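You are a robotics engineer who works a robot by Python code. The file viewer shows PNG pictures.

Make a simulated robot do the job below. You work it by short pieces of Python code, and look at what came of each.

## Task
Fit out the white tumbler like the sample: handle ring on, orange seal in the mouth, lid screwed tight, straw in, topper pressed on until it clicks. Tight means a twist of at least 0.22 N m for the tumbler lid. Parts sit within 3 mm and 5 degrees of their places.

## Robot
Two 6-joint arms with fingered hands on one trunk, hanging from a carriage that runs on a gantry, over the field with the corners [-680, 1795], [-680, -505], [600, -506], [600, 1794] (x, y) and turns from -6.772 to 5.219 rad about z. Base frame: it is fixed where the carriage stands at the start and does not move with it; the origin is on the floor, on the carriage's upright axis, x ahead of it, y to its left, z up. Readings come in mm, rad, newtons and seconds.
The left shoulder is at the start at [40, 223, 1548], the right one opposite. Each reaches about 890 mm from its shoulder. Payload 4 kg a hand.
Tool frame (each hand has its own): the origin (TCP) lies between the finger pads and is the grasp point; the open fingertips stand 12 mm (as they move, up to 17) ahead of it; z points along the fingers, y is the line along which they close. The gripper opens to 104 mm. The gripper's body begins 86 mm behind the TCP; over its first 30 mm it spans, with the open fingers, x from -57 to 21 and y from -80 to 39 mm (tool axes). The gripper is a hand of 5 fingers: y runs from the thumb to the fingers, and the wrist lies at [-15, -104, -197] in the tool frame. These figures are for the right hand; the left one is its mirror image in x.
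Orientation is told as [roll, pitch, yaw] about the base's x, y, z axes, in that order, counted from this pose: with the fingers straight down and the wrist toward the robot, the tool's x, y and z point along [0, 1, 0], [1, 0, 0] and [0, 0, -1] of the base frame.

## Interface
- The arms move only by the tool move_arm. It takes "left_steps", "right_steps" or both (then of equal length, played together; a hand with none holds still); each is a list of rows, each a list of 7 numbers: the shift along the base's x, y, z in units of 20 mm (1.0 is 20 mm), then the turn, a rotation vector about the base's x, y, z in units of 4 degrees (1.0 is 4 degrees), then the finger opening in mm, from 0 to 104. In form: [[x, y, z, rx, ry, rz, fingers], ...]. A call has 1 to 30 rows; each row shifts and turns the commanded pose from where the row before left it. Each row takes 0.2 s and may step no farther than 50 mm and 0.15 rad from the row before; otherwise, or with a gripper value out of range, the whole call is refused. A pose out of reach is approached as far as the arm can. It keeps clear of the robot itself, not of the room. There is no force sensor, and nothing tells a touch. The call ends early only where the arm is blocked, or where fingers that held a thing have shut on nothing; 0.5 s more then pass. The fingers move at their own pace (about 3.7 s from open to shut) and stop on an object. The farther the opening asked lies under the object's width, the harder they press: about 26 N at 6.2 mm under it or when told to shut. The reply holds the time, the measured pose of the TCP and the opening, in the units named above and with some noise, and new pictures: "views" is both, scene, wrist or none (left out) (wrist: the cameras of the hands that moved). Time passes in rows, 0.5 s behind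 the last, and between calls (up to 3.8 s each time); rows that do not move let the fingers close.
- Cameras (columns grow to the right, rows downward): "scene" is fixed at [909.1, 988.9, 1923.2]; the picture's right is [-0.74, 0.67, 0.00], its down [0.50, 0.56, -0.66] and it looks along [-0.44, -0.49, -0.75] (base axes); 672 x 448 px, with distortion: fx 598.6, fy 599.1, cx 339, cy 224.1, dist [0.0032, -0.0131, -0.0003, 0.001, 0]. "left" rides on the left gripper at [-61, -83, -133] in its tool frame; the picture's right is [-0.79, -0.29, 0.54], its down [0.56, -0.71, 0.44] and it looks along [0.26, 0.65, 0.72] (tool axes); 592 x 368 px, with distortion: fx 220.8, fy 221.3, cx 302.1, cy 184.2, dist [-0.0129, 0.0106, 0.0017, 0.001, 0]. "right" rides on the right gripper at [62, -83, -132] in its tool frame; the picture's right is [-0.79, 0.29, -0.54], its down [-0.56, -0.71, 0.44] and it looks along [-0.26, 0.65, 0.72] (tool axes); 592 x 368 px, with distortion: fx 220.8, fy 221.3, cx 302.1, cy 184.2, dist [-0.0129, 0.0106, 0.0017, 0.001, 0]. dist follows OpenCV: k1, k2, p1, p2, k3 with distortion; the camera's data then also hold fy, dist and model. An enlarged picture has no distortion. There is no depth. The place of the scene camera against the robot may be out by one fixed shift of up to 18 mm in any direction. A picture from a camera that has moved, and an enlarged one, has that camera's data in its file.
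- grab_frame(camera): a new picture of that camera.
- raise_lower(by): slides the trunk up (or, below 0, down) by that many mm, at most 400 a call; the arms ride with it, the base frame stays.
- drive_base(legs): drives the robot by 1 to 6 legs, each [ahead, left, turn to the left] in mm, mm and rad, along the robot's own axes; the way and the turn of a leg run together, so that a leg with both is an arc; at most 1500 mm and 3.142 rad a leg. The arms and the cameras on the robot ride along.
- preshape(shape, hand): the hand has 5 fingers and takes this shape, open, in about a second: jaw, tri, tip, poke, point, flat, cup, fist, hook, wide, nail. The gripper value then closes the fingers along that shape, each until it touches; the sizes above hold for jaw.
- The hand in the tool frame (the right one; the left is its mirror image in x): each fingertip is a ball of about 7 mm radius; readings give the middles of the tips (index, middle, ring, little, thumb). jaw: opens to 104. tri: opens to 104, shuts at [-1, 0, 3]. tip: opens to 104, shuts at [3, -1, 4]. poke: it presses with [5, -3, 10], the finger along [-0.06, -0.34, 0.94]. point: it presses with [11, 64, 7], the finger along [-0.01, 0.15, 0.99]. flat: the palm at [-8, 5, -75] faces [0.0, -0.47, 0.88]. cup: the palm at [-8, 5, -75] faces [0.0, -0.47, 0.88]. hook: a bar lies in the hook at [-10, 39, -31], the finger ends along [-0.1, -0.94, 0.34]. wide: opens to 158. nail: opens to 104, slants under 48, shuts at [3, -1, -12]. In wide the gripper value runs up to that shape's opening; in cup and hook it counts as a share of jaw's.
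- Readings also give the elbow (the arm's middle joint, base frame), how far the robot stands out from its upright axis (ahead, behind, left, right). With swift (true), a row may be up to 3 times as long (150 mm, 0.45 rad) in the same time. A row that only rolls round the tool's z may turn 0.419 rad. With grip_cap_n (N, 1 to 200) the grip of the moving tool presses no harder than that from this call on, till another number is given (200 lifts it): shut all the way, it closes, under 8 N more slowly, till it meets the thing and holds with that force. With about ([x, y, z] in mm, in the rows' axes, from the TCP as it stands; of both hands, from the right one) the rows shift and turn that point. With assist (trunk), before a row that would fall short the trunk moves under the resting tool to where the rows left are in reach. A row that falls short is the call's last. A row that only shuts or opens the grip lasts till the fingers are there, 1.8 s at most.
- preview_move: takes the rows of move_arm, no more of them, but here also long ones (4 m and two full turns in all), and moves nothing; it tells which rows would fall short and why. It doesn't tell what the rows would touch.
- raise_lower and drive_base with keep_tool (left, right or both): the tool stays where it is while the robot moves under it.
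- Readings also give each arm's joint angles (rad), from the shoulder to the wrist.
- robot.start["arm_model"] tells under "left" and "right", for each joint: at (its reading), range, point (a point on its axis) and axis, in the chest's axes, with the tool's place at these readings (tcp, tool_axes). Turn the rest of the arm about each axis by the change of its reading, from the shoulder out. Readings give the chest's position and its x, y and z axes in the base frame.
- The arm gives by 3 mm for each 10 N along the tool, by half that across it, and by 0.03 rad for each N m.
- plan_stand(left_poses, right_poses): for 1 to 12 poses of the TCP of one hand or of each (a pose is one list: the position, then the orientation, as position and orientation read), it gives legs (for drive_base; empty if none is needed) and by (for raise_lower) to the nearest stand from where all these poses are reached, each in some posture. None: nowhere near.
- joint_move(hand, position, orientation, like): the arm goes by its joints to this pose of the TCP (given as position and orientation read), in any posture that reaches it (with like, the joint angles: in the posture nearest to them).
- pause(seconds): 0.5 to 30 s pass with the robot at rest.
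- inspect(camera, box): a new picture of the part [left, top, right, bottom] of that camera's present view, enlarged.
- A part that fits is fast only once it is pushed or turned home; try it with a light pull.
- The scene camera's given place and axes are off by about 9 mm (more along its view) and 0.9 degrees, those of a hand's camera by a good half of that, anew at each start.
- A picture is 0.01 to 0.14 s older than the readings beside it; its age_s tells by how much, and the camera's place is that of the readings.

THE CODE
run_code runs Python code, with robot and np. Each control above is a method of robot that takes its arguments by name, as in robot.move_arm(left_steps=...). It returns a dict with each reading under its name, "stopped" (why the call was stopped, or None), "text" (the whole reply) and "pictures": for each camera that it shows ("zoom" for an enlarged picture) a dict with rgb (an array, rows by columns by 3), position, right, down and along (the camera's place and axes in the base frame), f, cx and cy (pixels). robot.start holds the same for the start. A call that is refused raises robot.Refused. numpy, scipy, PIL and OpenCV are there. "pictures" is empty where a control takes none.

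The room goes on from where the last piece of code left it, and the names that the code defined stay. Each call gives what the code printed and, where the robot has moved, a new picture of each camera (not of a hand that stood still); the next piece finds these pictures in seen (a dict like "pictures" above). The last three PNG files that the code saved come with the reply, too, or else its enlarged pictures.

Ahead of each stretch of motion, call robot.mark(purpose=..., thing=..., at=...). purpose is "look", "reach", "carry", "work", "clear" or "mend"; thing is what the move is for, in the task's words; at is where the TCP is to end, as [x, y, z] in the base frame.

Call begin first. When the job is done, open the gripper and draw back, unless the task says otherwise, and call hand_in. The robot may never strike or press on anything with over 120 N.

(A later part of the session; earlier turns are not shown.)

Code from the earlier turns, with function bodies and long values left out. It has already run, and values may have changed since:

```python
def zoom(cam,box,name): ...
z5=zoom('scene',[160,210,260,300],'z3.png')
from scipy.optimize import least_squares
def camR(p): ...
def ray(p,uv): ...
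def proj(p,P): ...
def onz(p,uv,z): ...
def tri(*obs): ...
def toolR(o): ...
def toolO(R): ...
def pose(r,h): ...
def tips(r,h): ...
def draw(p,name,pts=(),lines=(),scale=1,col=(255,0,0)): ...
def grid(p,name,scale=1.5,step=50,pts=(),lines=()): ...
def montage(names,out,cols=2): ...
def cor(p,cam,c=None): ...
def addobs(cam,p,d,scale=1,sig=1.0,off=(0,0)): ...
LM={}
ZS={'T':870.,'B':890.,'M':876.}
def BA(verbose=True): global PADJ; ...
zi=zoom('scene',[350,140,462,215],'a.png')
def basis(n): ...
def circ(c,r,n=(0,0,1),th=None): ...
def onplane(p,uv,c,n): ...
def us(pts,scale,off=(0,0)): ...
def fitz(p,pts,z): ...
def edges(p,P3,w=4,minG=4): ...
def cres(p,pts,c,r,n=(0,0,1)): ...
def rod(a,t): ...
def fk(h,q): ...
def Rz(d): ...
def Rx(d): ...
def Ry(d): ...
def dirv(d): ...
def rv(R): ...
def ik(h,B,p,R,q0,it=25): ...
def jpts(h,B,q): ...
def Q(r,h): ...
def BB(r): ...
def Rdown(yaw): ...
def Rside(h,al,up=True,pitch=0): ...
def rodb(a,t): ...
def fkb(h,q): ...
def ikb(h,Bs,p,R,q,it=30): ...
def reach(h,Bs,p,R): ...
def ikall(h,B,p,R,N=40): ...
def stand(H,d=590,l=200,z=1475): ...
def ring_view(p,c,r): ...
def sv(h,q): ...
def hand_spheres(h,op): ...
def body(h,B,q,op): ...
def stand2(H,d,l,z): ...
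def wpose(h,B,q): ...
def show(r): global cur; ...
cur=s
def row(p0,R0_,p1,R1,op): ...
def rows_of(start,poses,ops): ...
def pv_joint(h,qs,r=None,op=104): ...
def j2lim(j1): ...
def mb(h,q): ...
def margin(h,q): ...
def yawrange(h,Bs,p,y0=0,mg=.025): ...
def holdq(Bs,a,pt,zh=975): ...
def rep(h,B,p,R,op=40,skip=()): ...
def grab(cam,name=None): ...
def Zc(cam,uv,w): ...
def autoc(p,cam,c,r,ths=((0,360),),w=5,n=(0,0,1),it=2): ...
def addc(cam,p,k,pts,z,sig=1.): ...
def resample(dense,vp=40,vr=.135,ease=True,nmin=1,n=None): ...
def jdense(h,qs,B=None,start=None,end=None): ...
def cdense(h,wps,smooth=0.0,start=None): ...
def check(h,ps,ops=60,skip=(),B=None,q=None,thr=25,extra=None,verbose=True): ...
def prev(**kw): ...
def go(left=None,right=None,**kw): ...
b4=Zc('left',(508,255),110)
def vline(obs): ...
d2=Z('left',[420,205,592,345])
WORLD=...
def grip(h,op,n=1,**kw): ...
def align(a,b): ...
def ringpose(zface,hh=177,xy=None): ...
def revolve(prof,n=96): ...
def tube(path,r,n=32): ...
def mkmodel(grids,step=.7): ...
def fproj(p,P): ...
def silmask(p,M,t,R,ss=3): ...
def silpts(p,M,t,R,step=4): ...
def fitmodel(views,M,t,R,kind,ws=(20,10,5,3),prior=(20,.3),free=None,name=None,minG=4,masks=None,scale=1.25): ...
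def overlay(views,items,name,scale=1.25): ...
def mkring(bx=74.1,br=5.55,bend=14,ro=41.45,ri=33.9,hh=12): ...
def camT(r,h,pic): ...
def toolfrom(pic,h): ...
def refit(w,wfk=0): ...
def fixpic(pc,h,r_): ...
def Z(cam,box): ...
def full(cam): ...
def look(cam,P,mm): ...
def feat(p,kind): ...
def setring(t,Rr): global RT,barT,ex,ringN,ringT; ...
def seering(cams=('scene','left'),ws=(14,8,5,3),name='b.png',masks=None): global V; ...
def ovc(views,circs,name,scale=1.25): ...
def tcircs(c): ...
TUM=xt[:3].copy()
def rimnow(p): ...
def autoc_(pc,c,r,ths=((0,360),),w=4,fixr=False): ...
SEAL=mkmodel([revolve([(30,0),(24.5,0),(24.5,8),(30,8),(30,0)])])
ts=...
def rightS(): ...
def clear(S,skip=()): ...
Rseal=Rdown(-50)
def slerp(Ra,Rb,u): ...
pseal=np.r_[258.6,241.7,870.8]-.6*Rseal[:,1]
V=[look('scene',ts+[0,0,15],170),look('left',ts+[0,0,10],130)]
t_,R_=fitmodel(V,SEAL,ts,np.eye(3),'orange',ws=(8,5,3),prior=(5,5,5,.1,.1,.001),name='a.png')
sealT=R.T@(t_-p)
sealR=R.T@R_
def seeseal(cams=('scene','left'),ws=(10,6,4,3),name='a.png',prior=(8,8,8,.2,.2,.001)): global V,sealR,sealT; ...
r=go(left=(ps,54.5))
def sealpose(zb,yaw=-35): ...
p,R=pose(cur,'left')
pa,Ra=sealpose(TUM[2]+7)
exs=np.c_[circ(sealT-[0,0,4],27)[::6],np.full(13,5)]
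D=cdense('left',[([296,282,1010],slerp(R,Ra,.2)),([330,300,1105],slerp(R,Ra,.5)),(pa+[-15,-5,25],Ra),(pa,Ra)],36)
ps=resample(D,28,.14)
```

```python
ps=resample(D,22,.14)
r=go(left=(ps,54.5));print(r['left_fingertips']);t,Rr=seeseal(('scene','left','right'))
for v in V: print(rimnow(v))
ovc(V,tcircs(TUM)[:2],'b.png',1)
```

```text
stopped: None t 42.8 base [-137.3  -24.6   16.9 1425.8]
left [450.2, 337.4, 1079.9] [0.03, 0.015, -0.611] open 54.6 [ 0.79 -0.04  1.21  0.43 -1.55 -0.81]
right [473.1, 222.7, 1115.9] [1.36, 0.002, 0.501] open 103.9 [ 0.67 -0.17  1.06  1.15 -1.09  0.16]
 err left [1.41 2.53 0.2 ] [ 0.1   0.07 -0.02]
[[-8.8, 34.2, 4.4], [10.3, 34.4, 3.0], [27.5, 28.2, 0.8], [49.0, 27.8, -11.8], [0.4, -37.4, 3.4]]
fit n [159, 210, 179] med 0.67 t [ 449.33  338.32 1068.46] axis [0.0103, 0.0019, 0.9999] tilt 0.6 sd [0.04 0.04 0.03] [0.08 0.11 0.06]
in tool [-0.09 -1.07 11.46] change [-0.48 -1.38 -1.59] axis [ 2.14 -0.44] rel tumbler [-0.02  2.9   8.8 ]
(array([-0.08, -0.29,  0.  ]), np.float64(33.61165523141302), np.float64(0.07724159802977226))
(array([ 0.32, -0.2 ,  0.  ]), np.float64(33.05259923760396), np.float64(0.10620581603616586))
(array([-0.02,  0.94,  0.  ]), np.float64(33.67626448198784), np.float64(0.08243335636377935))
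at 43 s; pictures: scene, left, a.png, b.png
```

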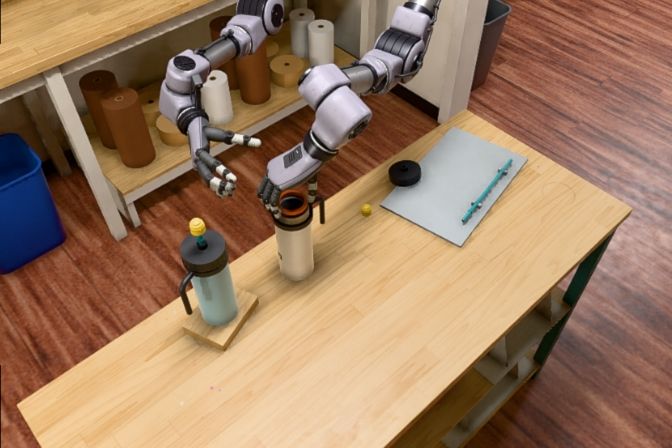

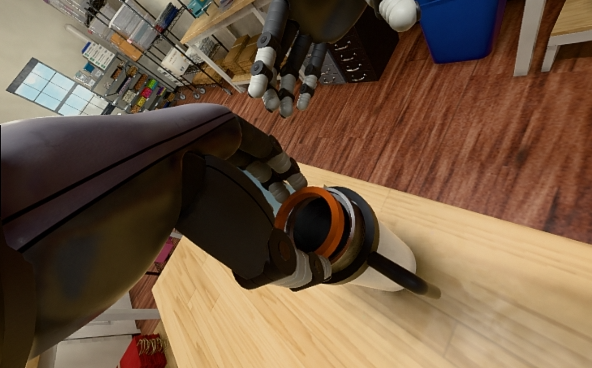

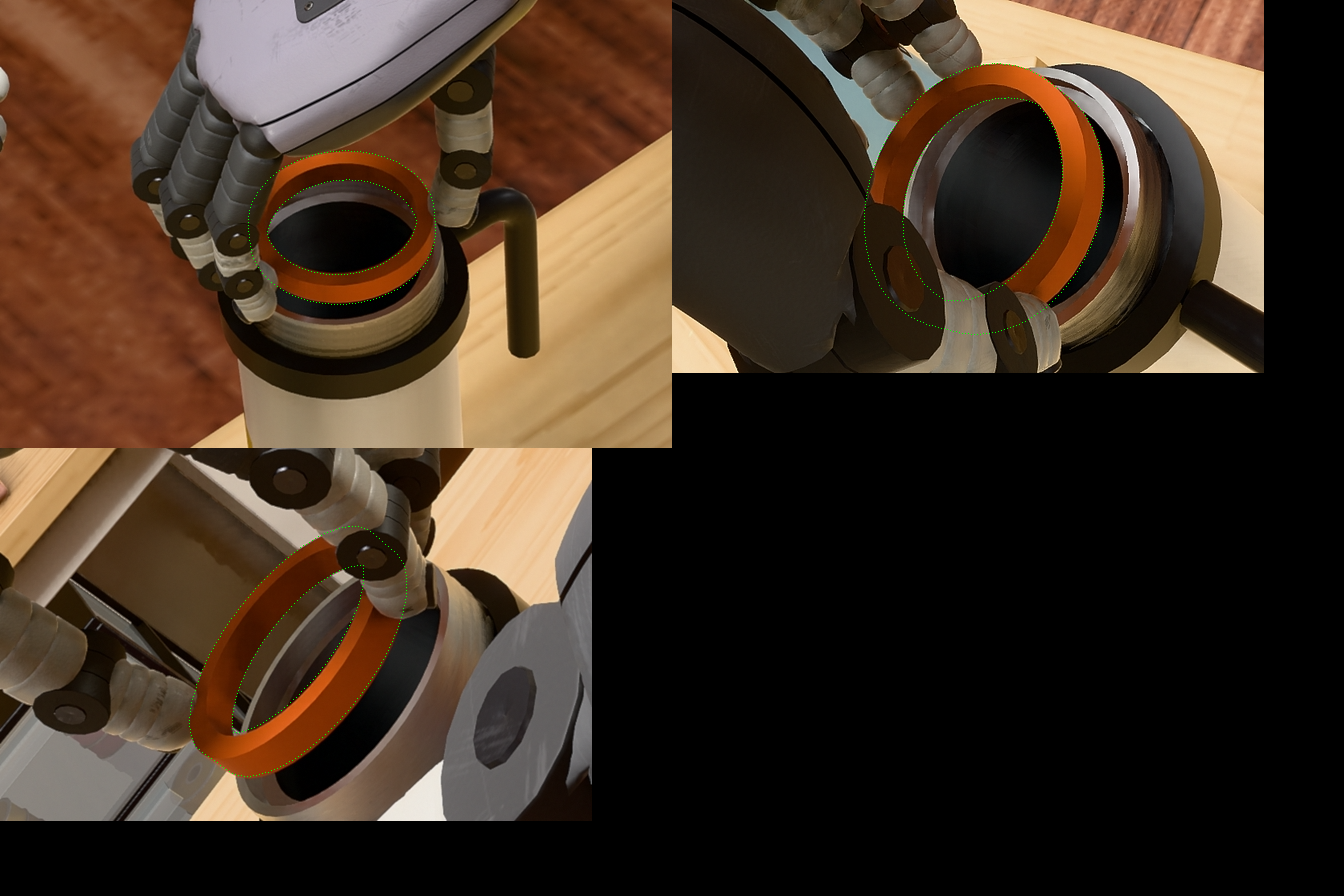

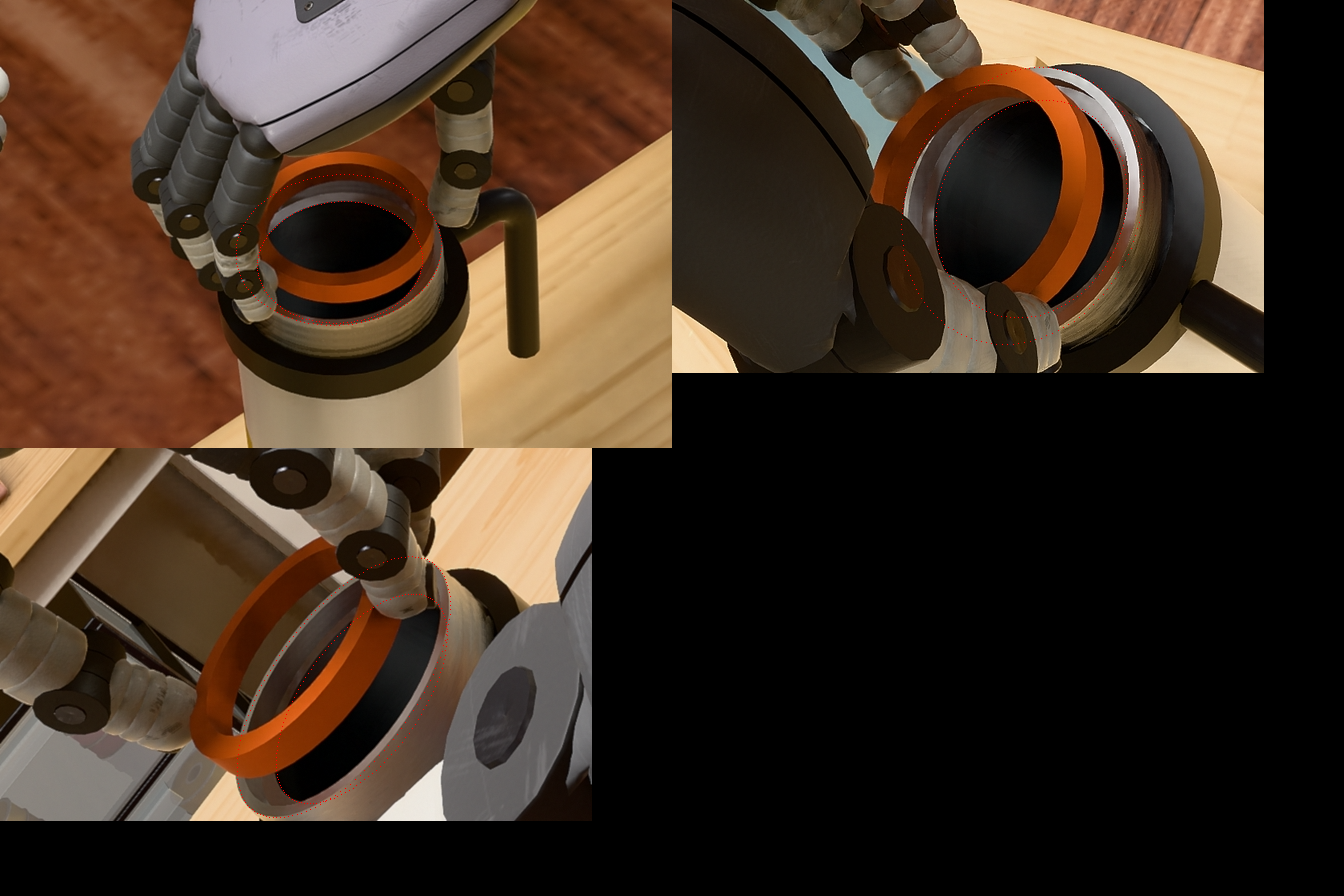

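```python
p,R=pose(cur,'left')
r=go(left=([(p+[0,-1.5,-2],R),(p+[0,-2.7,-4.5],R),(p+[0,-3.0,-6.8],R)],54.5));t,Rr=seeseal(('scene','left','right'),(6,4,3))
for v in V: fitmodel([v],SEAL,t,Rr,'orange',ws=(4,3),prior=(9,9,.001,.001,.001,.001))
```

```text
stopped: None t 43.7 base [-137.4  -24.6   16.9 1425.8]
left [449.8, 333.1, 1072.4] [0.031, 0.015, -0.611] open 54.6 [ 0.78 -0.04  1.21  0.42 -1.53 -0.81]
right [473.1, 222.6, 1115.8] [1.36, 0.002, 0.501] open 103.9 [ 0.67 -0.17  1.06  1.15 -1.09  0.16]
 err left [-0.4 -1.3 -0.7] [ 0.05 -0.03 -0.  ]
fit n [137, 186, 181] med 0.62 t [ 449.32  334.1  1060.81] axis [0.013, 0.0017, 0.9999] tilt 0.75 sd [0.04 0.04 0.03] [0.08 0.11 0.06]
in tool [ 0.18 -0.8  11.62] change [0.27 0.27 0.16] axis [ 2.28 -0.31] rel tumbler [-0.03 -1.32  1.15]
fit n [136] med 0.37 t [ 449.54  334.   1060.81] axis [-0.0078, 0.0152, 0.9999] tilt 0.98 sd [0.08 0.08 0.  ] [0.26 0.3  0.06]
fit n [189] med 0.6 t [ 449.18  333.93 1060.81] axis [0.0214, 0.0018, 0.9998] tilt 1.23 sd [0.05 0.05 0.  ] [0.06 0.14 0.06]
fit n [172] med 0.27 t [ 449.48  334.23 1060.81] axis [0.0127, 0.002, 0.9999] tilt 0.74 sd [0.06 0.06 0.  ] [0.05 0.06 0.06]
at 44 s; pictures: scene, left, a.png
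```

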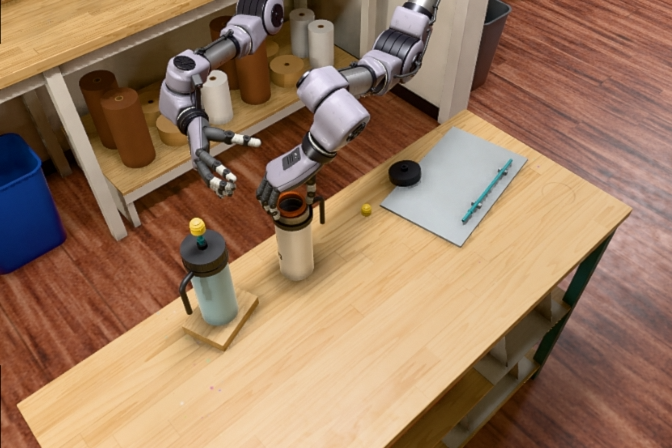

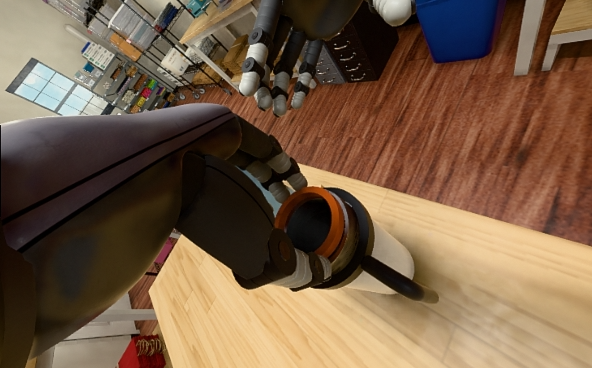

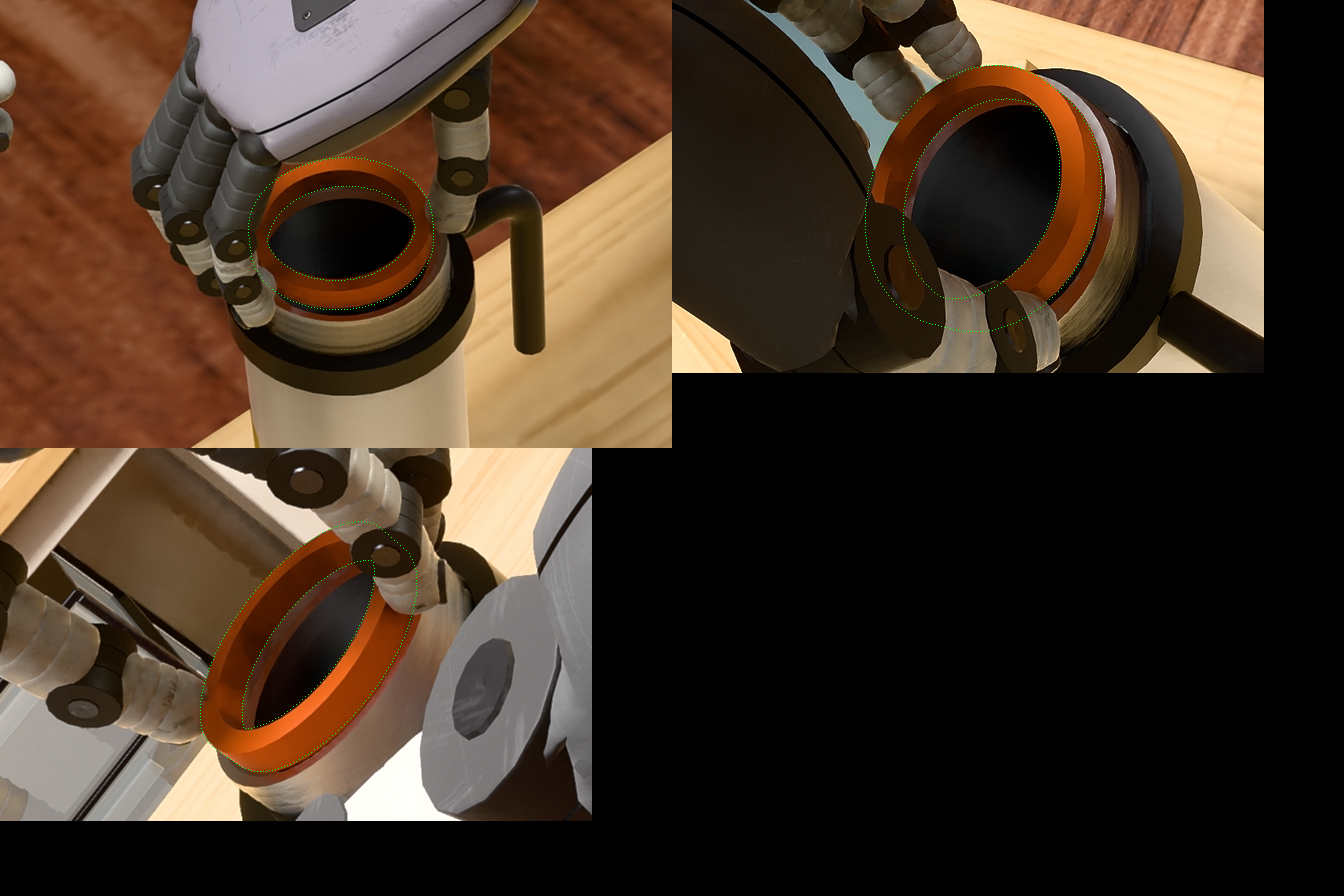

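```python
p,R=pose(cur,'left')
r=go(left=([(p+[0,1.7,-.2],R),(p+[0,1.7,-1.8],R),(p+[0,1.7,-3.2],R)],54.5));t,Rr=seeseal(('scene','left','right'),(6,4,3));print(r['left_fingertips'])
```

```text
stopped: None t 44.7 base [-137.1  -24.5   16.9 1425.9]
left [449.0, 334.9, 1070.2] [0.036, 0.011, -0.611] open 54.5 [ 0.77 -0.04  1.2   0.43 -1.52 -0.81]
right [473.4, 222.6, 1116.0] [1.36, 0.0, 0.501] open 103.9 [ 0.67 -0.17  1.06  1.15 -1.09  0.16]
 err left [-0.8  0.1  1. ] [ 0.1  -0.35 -0.  ]
fit n [142, 181, 175] med 0.82 t [ 448.93  335.88 1058.56] axis [-0.0024, -0.006, 1.0] tilt 0.37 sd [0.05 0.05 0.04] [0.09 0.14 0.06]
in tool [ 0.34 -0.49 11.67] change [0.16 0.3  0.05] axis [ 1.7  -0.55] rel tumbler [-0.42  0.46 -1.1 ]
[[-8.8, 34.2, 4.4], [10.3, 34.4, 3.0], [27.5, 28.2, 0.8], [49.0, 27.8, -11.8], [0.4, -37.4, 3.4]]
at 45 s; pictures: scene, a.png
```

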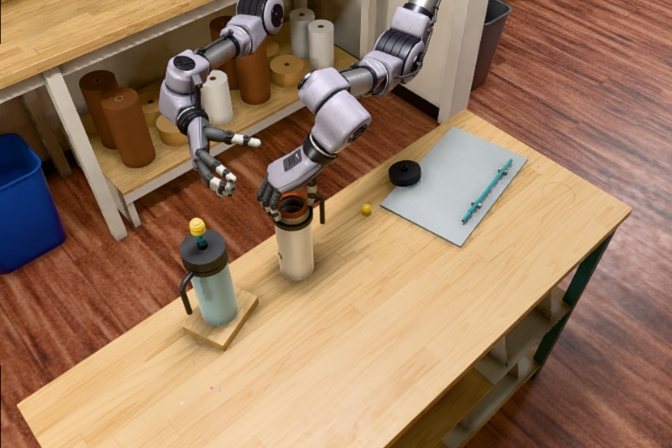

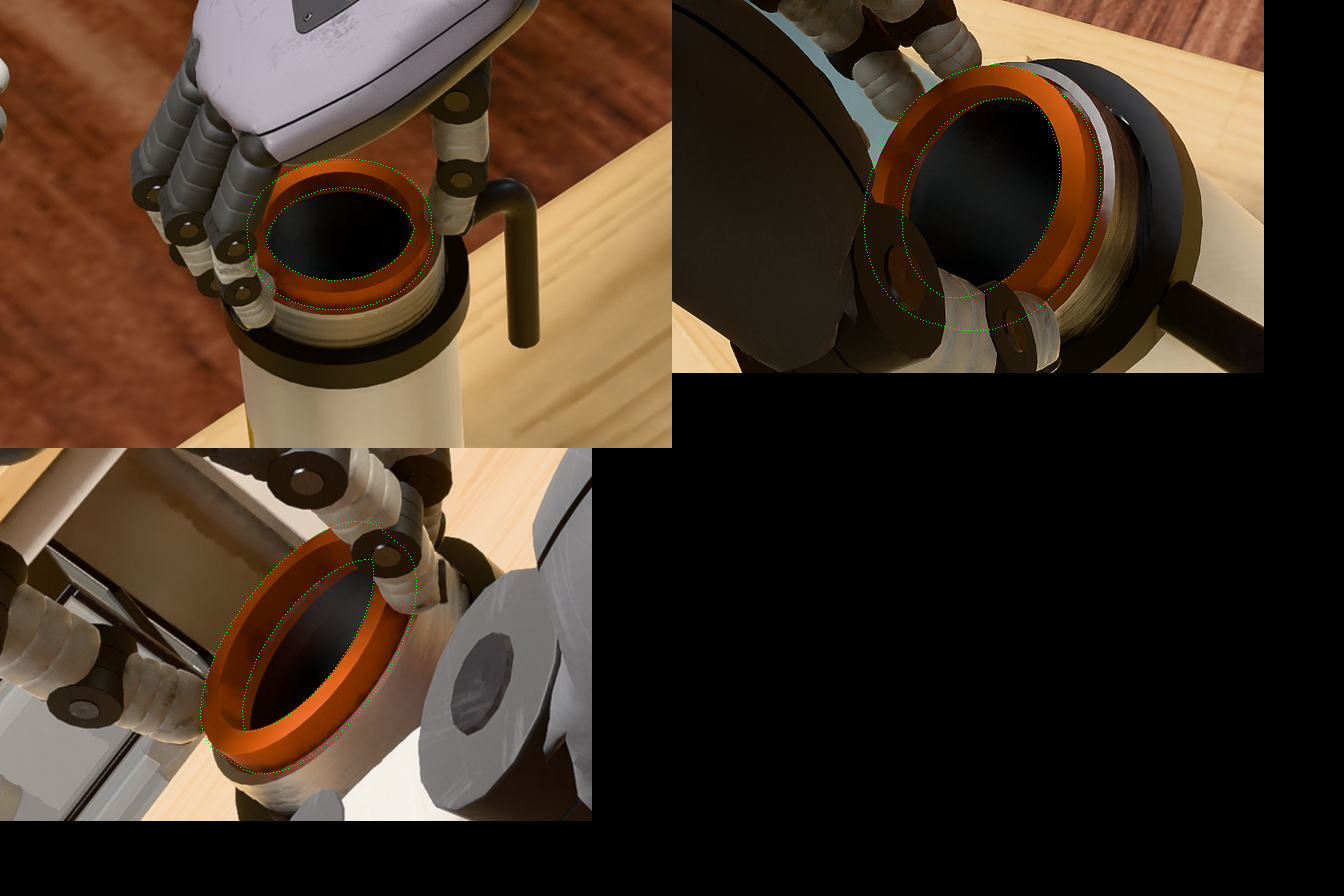

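```python
robot.mark(purpose='clear',thing='orange seal',at=(pose(cur,'left')[0]+[0,0,40]).tolist())
r=grip('left',64)
V=[look(c,TUM,135) for c in ('scene','left','right')]
SEALTOP=mkmodel([revolve([(30,6.5),(24.5,6.5),(24.5,0),(24.5,8),(30,8),(30,6.5)])])
t,Rr=fitmodel(V,SEALTOP,TUM+[0,0,-6.2],np.eye(3),'orange',ws=(8,5,3),prior=(5,5,5,.1,.1,.001),name='a.png',scale=1);print(t-TUM)
```

```text
stopped: None t 46.2 base [-137.3  -24.6   16.9 1425.8]
left [448.0, 334.4, 1068.1] [0.034, 0.014, -0.612] open 65.7 [ 0.77 -0.04  1.2   0.43 -1.52 -0.81]
right [473.1, 222.6, 1115.9] [1.36, 0.002, 0.501] open 103.9 [ 0.67 -0.17  1.06  1.15 -1.09  0.16]
[[-9.9, 39.1, 4.4], [10.4, 39.7, 3.6], [29.4, 36.8, 1.2], [52.0, 37.1, -11.8], [0.2, -41.1, 2.7]]
fit n [147, 176, 140] med 0.66 t [ 449.04  335.94 1053.66] axis [0.0084, -0.0265, 0.9996] tilt 1.59 sd [0.04 0.04 0.04] [0.11 0.1  0.06]
[-0.31  0.52 -6.  ]
at 46 s; pictures: scene, left, a.png
```

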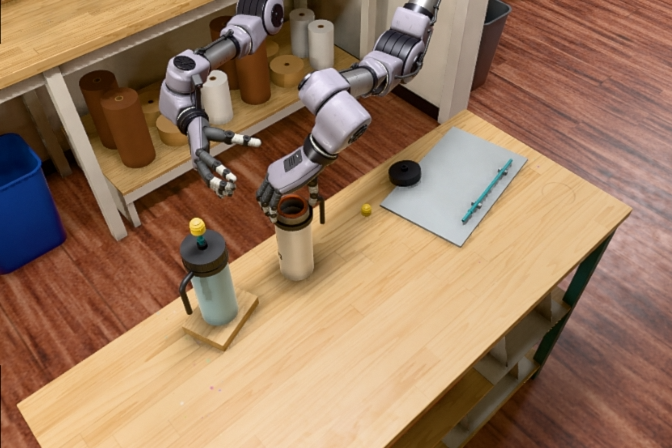

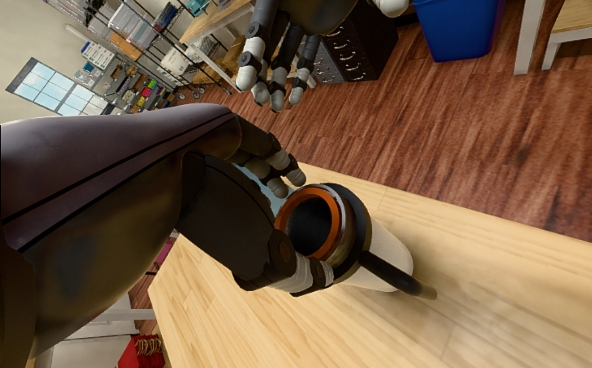

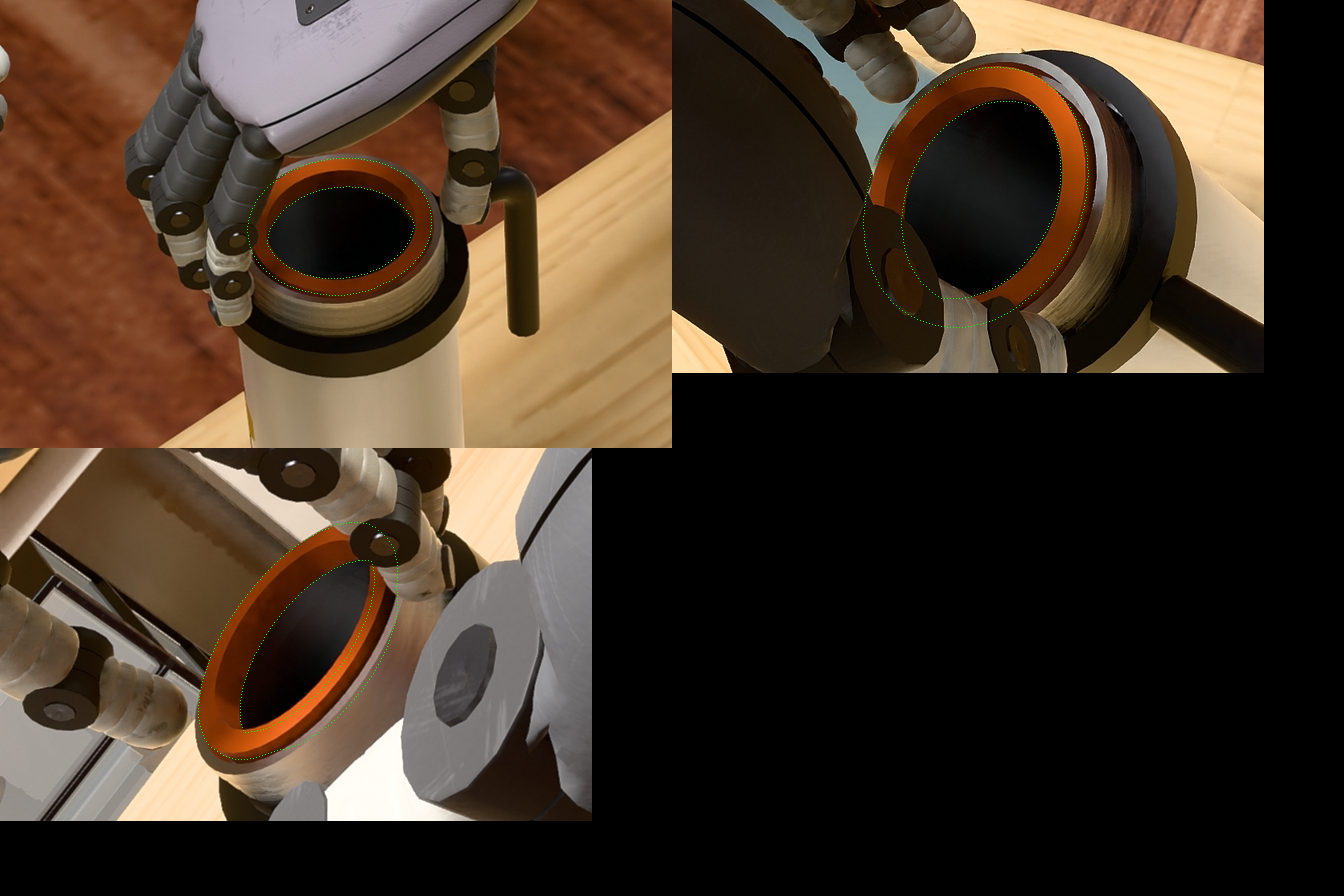

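```python
vi,v4,vd=cor(zi,'scene'),cor(b4,'left'),cor(d2,'left')
dat=[(vi,0,us([(461,375),(490,305),(570,257),(680,238),(790,263),(847,335),(820,410),(740,457),(630,475),(530,455),(480,420)],2)),
(vi,1,us([(480,495),(540,542),(640,561),(740,545),(810,508),(857,425)],2)),
(v4,0,us([(208,535),(260,420),(400,338),(560,292),(720,278),(900,298),(1010,350),(1043,425),(990,525),(850,610),(690,662),(530,678),(370,662),(250,612)],2)),
(v4,1,us([(128,380),(160,295),(300,195),(450,142),(600,122),(760,137),(850,175)],2)),
(v4,2,us([(559,590),(590,550),(680,526),(752,555),(720,595),(630,617)],2)),(v4,3,us([(604,580),(640,552),(690,551),(706,565),(680,588),(630,595)],2)),
(vi,3,us([(626,316),(649,302),(672,314),(649,329)],2)),
(vd,0,us([(490,120),(503,104),(560,150),(625,243),(670,330),(688,388),(660,380),(610,330),(510,185)],2)),(vd,1,us([(620,95),(680,160),(740,240),(780,320),(790,358)],2))]
def lc(x,k):
    n=np.array([x[3],x[4],1]);n/=np.linalg.norm(n);return x[:3]+n*(0,-x[6],x[7],x[7])[k],(x[5],x[5],x[8],x[9])[k],n
f=least_squares(lambda x:np.concatenate([cres(p,np.array(q),*lc(x,k)) for p,k,q in dat]),[72,300,889,0,-.1,38,21,10,8.5,4.4],loss='soft_l1');x=f.x;print(x,np.median(np.abs(f.fun)))
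LIDC,LR,LIDN=lc(x,0);LH=x[6];BH=x[7];print(LIDN,np.degrees(np.arccos(LIDN[2])))
ovc([vi,v4,vd],[lc(x,k) for k in range(4)],'a.png',1)
xl=x
v5=cor(z5,'scene');ax=LM['sboss'][:2]
for nm,pts in (('sample lid top',[(186,200),(205,145),(330,97),(395,125),(413,170),(390,228),(340,260),(280,271),(215,250)]),('ring bottom',[(250,331),(300,334),(360,315),(410,278),(431,230)]),('lid bottom',[(205,270),(250,300),(300,306),(360,286),(405,250)])):
    f=least_squares(lambda x:cres(v5,np.array(pts,float),np.r_[ax,x[0]],x[1]),[1080,38],loss='soft_l1');print(nm,f.x,'above base',f.x[0]-ZS['B'],np.abs(f.fun).max())
print('boss',LM['sboss'][2]-ZS['B'],'top',LM['stop'][2]-ZS['B'],'white rim',TUM[2]-ZS['T'])
```

```text
[ 72.48 301.62 889.42   0.04  -0.2   40.09  21.59  10.26   8.98   4.73] 0.6699739101116149
[ 0.04 -0.2   0.98] 11.49723329543857
sample lid top [1093.41   40.07] above base 209.1983164469725 1.5058814962112899
ring bottom [1059.9    41.36] above base 175.68884806534493 9.060432570915587
lid bottom [1077.7    42.73] above base 193.4954192120108 2.764792577613189
boss 218.14416342467848 top 276.6755377445802 white rim 199.58936392319913
at 46 s; pictures: a.png
```

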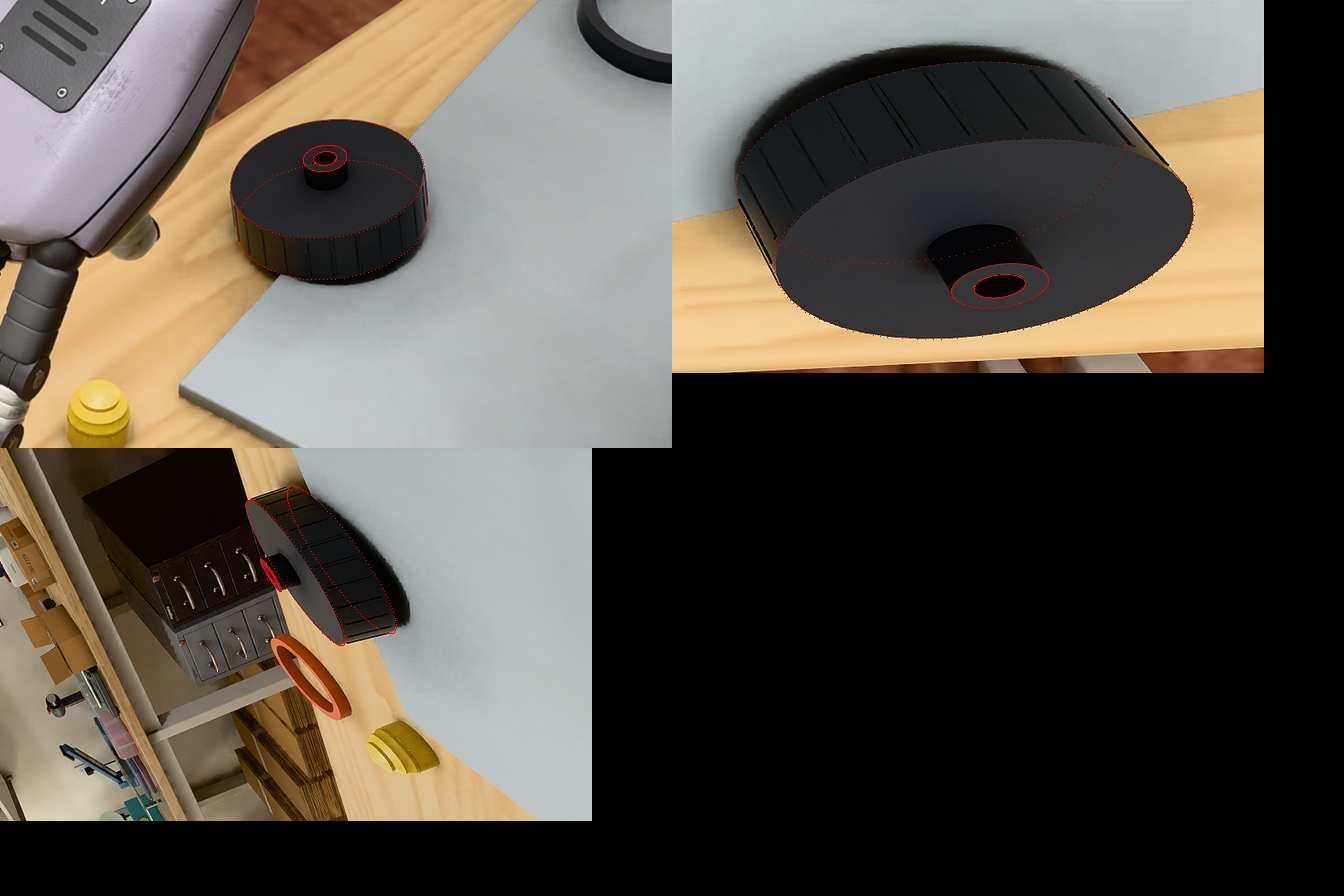

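```python
LID=mkmodel([revolve([(0,10.2),(9,10.2),(9,0),(40.1,0),(40.1,-21.6),(0,-21.6)])])
WORLD['tum']=(*TUM[:2],37.5,860,TUM[2]+2)
B=BB(cur);p,R=pose(cur,'left')
for y in (-25,-10,5,20): print(y,rep('left',B,LIDC-4.5*LIDN,align(np.array([0,0,1.]),LIDN)@Rdown(y),94,('lid',)))
Rlid=align(np.array([0,0,1.]),LIDN)@Rdown(-5);plid=LIDC-4.5*LIDN
D=cdense('left',[(p+[-3,0,42],R),([330,330,1105],slerp(R,Rlid,.25)),(plid+LIDN*75+[25,5,0],slerp(R,Rlid,.95)),(plid+LIDN*28,Rlid)],39)
ps=resample(D,36,.14);ops=np.interp(np.arange(len(ps)),[0,1,len(ps)-3],[65,65,95]);check('left',ps,ops,thr=35);prev(left=(ps,ops))
```

```text
-25 [-0.47  0.04  2.15  0.29 -1.18 -0.8 ] sv 0.35 m 0.23 {'table': 6}
-10 [-0.52 -0.06  2.14  0.1  -1.04 -0.6 ] sv 0.37 m 0.12 {'table': 8}
5 [-0.54 -0.17  2.1  -0.13 -0.9  -0.37] sv 0.40 m 0.00 {'table': 11}
20 
0 [ 447.  334. 1085.] [ 0.78 -0.04  1.24  0.42 -1.57 -0.8 ] e0.000 dq0.04 sv0.37 m0.32 {'tum': 11, 'ring': 30, 'arm': 34, 'other': 34}
1 [ 424.  334. 1106.] [ 0.73 -0.04  1.41  0.41 -1.67 -0.74] e0.000 dq0.17 sv0.43 m0.31 {'tum': 32}
2 [ 391.  332. 1108.] [ 0.63 -0.04  1.59  0.39 -1.73 -0.69] e0.000 dq0.18 sv0.48 m0.28 {'tum': 34}
3 [ 357.  331. 1106.] [ 0.53 -0.03  1.75  0.37 -1.78 -0.65] e0.000 dq0.16 sv0.42 m0.23 {'tum': 34}
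4 [ 325.  328. 1098.] [ 0.44 -0.04  1.89  0.34 -1.8  -0.62] e0.000 dq0.13 sv0.38 m0.21 {}
5 [ 295.  324. 1083.] [ 0.34 -0.05  1.99  0.29 -1.79 -0.61] e0.000 dq0.10 sv0.34 m0.16 {}
6 [ 267.  320. 1065.] [ 0.23 -0.07  2.07  0.24 -1.76 -0.6 ] e0.000 dq0.10 sv0.32 m0.13 {}
7 [ 239.  315. 1047.] [ 0.12 -0.09  2.14  0.18 -1.71 -0.61] e0.000 dq0.11 sv0.30 m0.11 {}
8 [ 211.  311. 1029.] [ 0.02 -0.11  2.2   0.13 -1.66 -0.61] e0.000 dq0.11 sv0.29 m0.09 {}
9 [ 183.  306. 1011.] [-0.09 -0.14  2.25  0.08 -1.58 -0.62] e0.000 dq0.11 sv0.29 m0.06 {}
10 [155. 302. 994.] [-0.2  -0.16  2.28  0.04 -1.5  -0.62] e0.000 dq0.11 sv0.29 m0.04 {}
11 [127. 297. 975.] [-0.32 -0.19  2.3   0.   -1.39 -0.62] e0.000 dq0.11 sv0.29 m0.01 {}
12 [102. 295. 954.] [-0.42 -0.19  2.3  -0.01 -1.27 -0.61] e0.000 dq0.12 sv0.30 m-0.00 {}
13 [ 82. 296. 927.] [-0.5  -0.16  2.25 -0.   -1.14 -0.58] e0.000 dq0.13 sv0.33 m0.02 {'lid': 18}
14 [ 73. 297. 912.] [-0.53 -0.14  2.22  0.   -1.08 -0.56] e0.000 dq0.06 sv0.34 m0.04 {'lid': 9}
['every row is in reach']
at 46 s; pictures: scene
```

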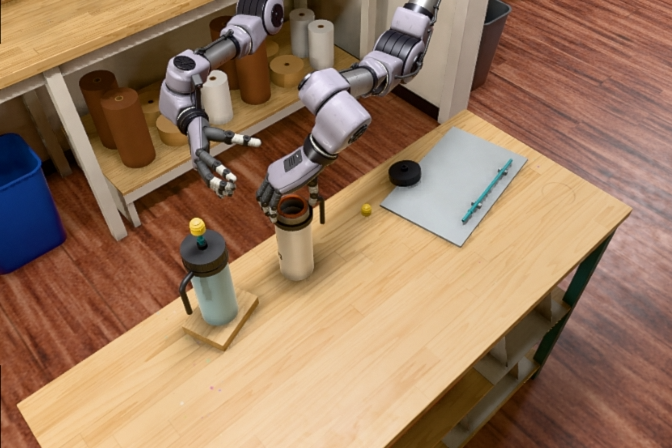

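```python
Rlid=align(np.array([0,0,1.]),LIDN)@Rdown(-15)
D=cdense('left',[(p+[-3,0,42],R),([330,330,1105],slerp(R,Rlid,.25)),(plid+LIDN*75+[25,8,0],slerp(R,Rlid,.92)),(plid+LIDN*26,Rlid)],39)
ps=resample(D,36,.14);ops=np.interp(np.arange(len(ps)),[0,1,len(ps)-3],[64,64,95])
robot.mark(purpose='reach',thing='lid',at=plid.tolist())
r=go(left=(ps,ops))
V=[look(c,LIDC,170) for c in ('scene','left')]
RL=align(np.array([0,0,1.]),LIDN);overlay(V,[(LID,LIDC,RL)],'a.png')
p,R=pose(cur,'left');print('lid in tool',R.T@(LIDC-p),r['left_fingertips'])
V=[look(c,TUM,135) for c in ('scene','right')]
t,Rr=fitmodel(V,SEALTOP,TUM+[0,0,-6.2],np.eye(3),'orange',ws=(4,3),prior=(5,5,5,.1,.1,.001),name='b.png');print(t-TUM,[rimnow(v) for v in V])
```

```text
stopped: None t 49.7 base [-137.3  -24.6   16.9 1425.8]
left [73.3, 297.9, 912.5] [0.173, 0.083, -0.255] open 96.2 [-0.5  -0.04  2.24  0.16 -1.18 -0.66]
right [473.2, 222.4, 1115.9] [1.359, 0.002, 0.501] open 103.9 [ 0.67 -0.17  1.06  1.15 -1.09  0.16]
 err left [0.03 0.49 2.01] [-0.51 -0.08 -0.02]
lid in tool [-0.64  0.19 23.38] [[-11.7, 54.1, 3.8], [10.6, 54.9, 3.8], [31.5, 55.1, 0.2], [54.3, 49.9, -16.6], [1.3, -55.0, 3.4]]
fit n [160, 150] med 0.49 t [ 449.15  336.32 1053.37] axis [0.0012, 0.0022, 1.0] tilt 0.14 sd [0.07 0.06 0.04] [0.08 0.14 0.06]
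[-0.2   0.9  -6.28] [(array([-0.19,  0.  ,  0.  ]), np.float64(33.516580356860885), np.float64(0.07721661052505979)), (array([-0.11,  0.6 ,  0.  ]), np.float64(33.64101527586322), np.float64(0.07148951536527903))]
at 50 s; pictures: scene, left, a.png, b.png
```

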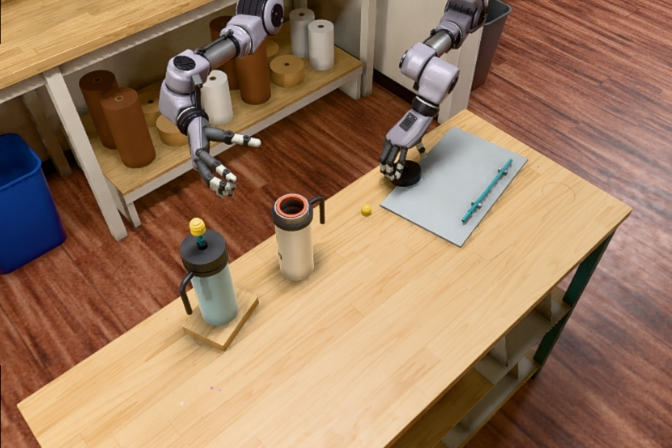

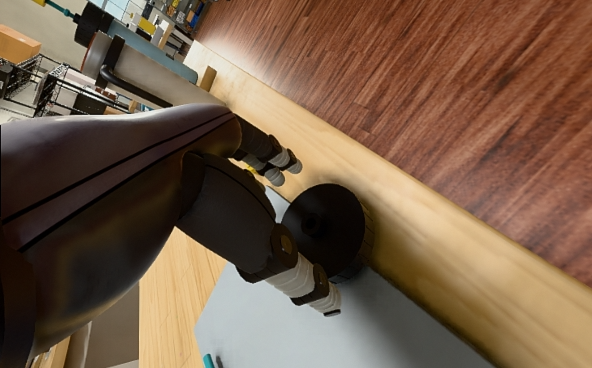

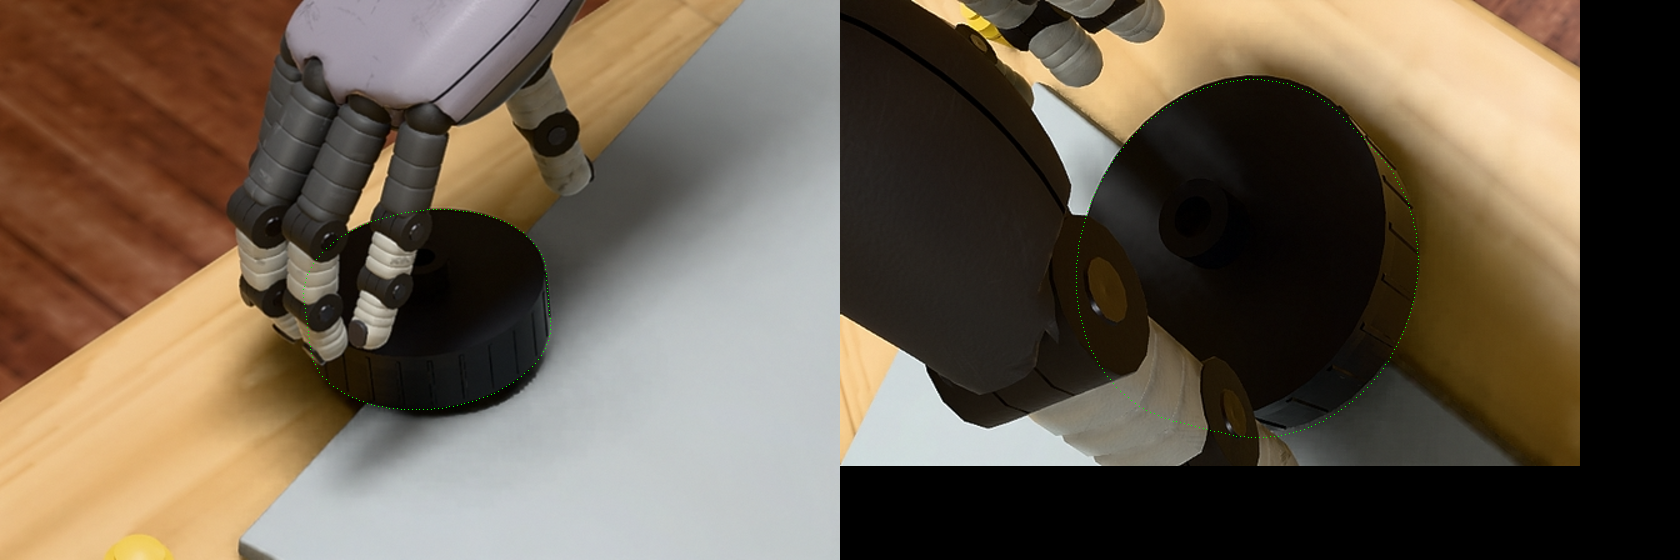

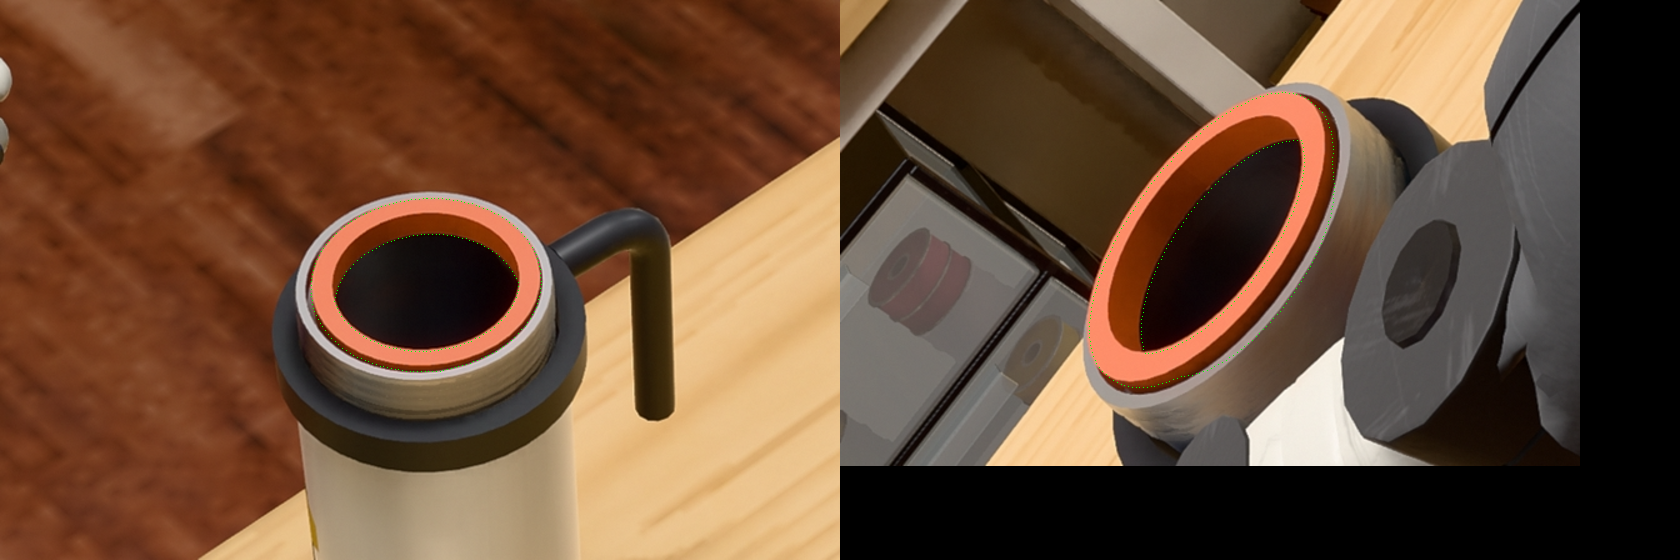

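```python
TUM[:2]=[449.2,335.45]
ps=resample(cdense('left',[(plid-.4*Rlid[:,1]+LIDN*.5,Rlid)]),8)
r=go(left=(ps,np.linspace(95,86,len(ps))))
r=grip('left',73,grip_cap_n=16)
p,R=pose(cur,'left');lidT=R.T@(LIDC-p);lidR=R.T@RL
def seelid(cams=('scene','left'),ws=(10,6,4,3),name='a.png',prior=(8,8,8,.2,.2,.001),masks=None,update=True):
    global V,lidT,lidR
    p,R=pose(cur,'left');V=[look(c,p+R@lidT-[0,0,10],160) for c in cams]
    t,Rr=fitmodel(V,LID,p+R@lidT,R@lidR,'dark',ws=ws,prior=prior,name=name,scale=1.25 if len(cams)<3 else 1,masks=masks)
    print('in tool',R.T@(t-p),'change',R.T@(t-p)-lidT,'axis',np.degrees(R.T@Rr[:,2])[:2],'rel tumbler',t-TUM)
    if update: lidT=R.T@(t-p);lidR=R.T@Rr
    return t,Rr
t,Rr=seelid()
```

```text
stopped: None t 51.2 base [-137.3  -24.6   16.9 1425.8]
left [73.4, 302.0, 884.6] [0.182, 0.088, -0.257] open 87.8 [-0.5  -0.03  2.14  0.16 -1.09 -0.67]
right [473.2, 222.6, 1115.9] [1.36, 0.001, 0.502] open 103.9 [ 0.67 -0.17  1.06  1.15 -1.09  0.16]
 err left [ 1.46 -0.5  -0.94] [ 0.06  0.06 -0.18]
stopped: None t 52.7 base [-137.3  -24.6   16.9 1425.8]
left [73.2, 301.9, 884.7] [0.182, 0.086, -0.257] open 74.8 [-0.5  -0.03  2.15  0.16 -1.09 -0.67]
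right [473.1, 222.6, 1115.9] [1.36, 0.001, 0.502] open 103.9 [ 0.67 -0.17  1.06  1.15 -1.09  0.16]
[[-11.1, 50.7, 5.1], [9.4, 47.9, 3.5], [29.9, 44.3, 0.4], [52.5, 44.1, -12.7], [-0.4, -38.7, 2.4]]
fit n [42, 23] med 0.72 t [ 72.96 302.75 888.06] axis [0.2132, -0.3207, 0.9229] tilt 22.65 sd [0.16 0.15 0.18] [0.51 0.81 0.07]
in tool [ 1.35 -0.74 -3.11] change [0.95 0.29 1.54] axis [-4.63 11.88] rel tumbler [-376.24  -32.7  -171.6 ]
at 53 s; pictures: scene, left, a.png
```

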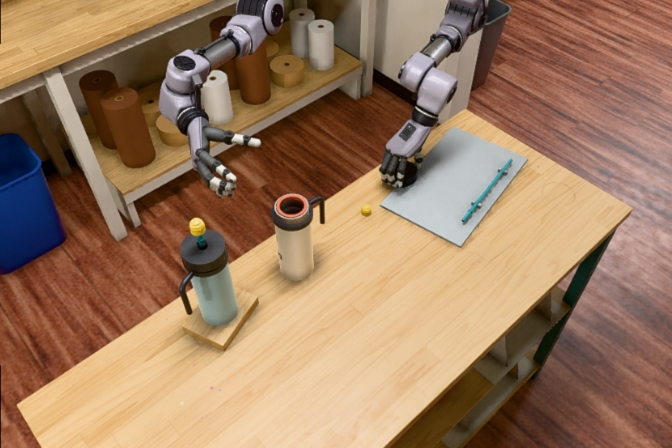

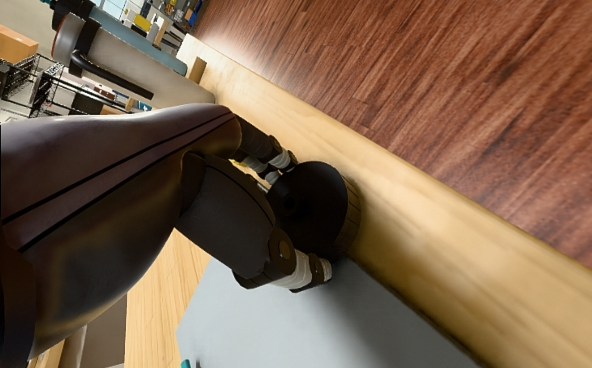

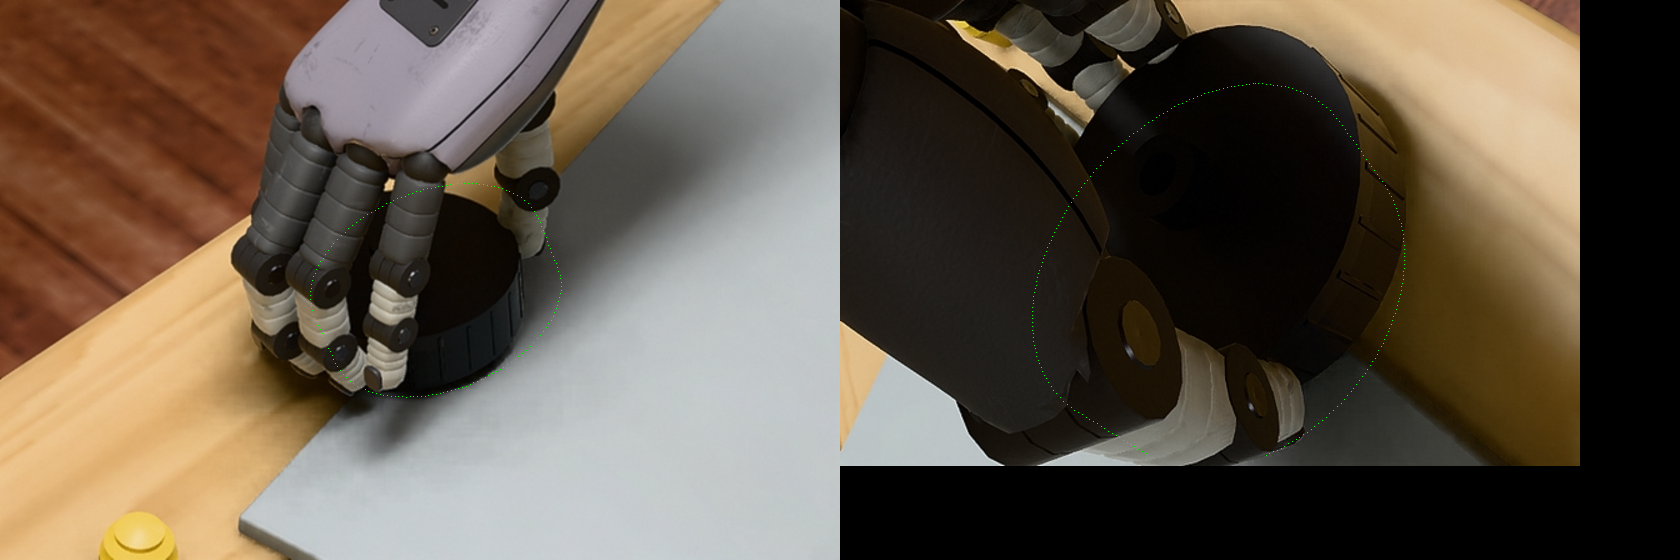

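```python
def bright(p,g=.45):
    q=dict(p);q['rgb']=(255*(p['rgb']/255.)**g).astype(np.uint8);return q
def lidc(t,n): return [(t,40.1,n),(t-21.6*n,40.1,n),(t+10.2*n,9,n),(t+10.2*n,4.73,n)]
p,R=pose(cur,'left');t=p+R@[-6.7,6.3,-4.6]
Vb=[bright(v) for v in V];ovc(Vb,lidc(t,LIDN),'a.png',1.5)
```

```text
at 53 s; pictures: none, as the robot has not moved
```

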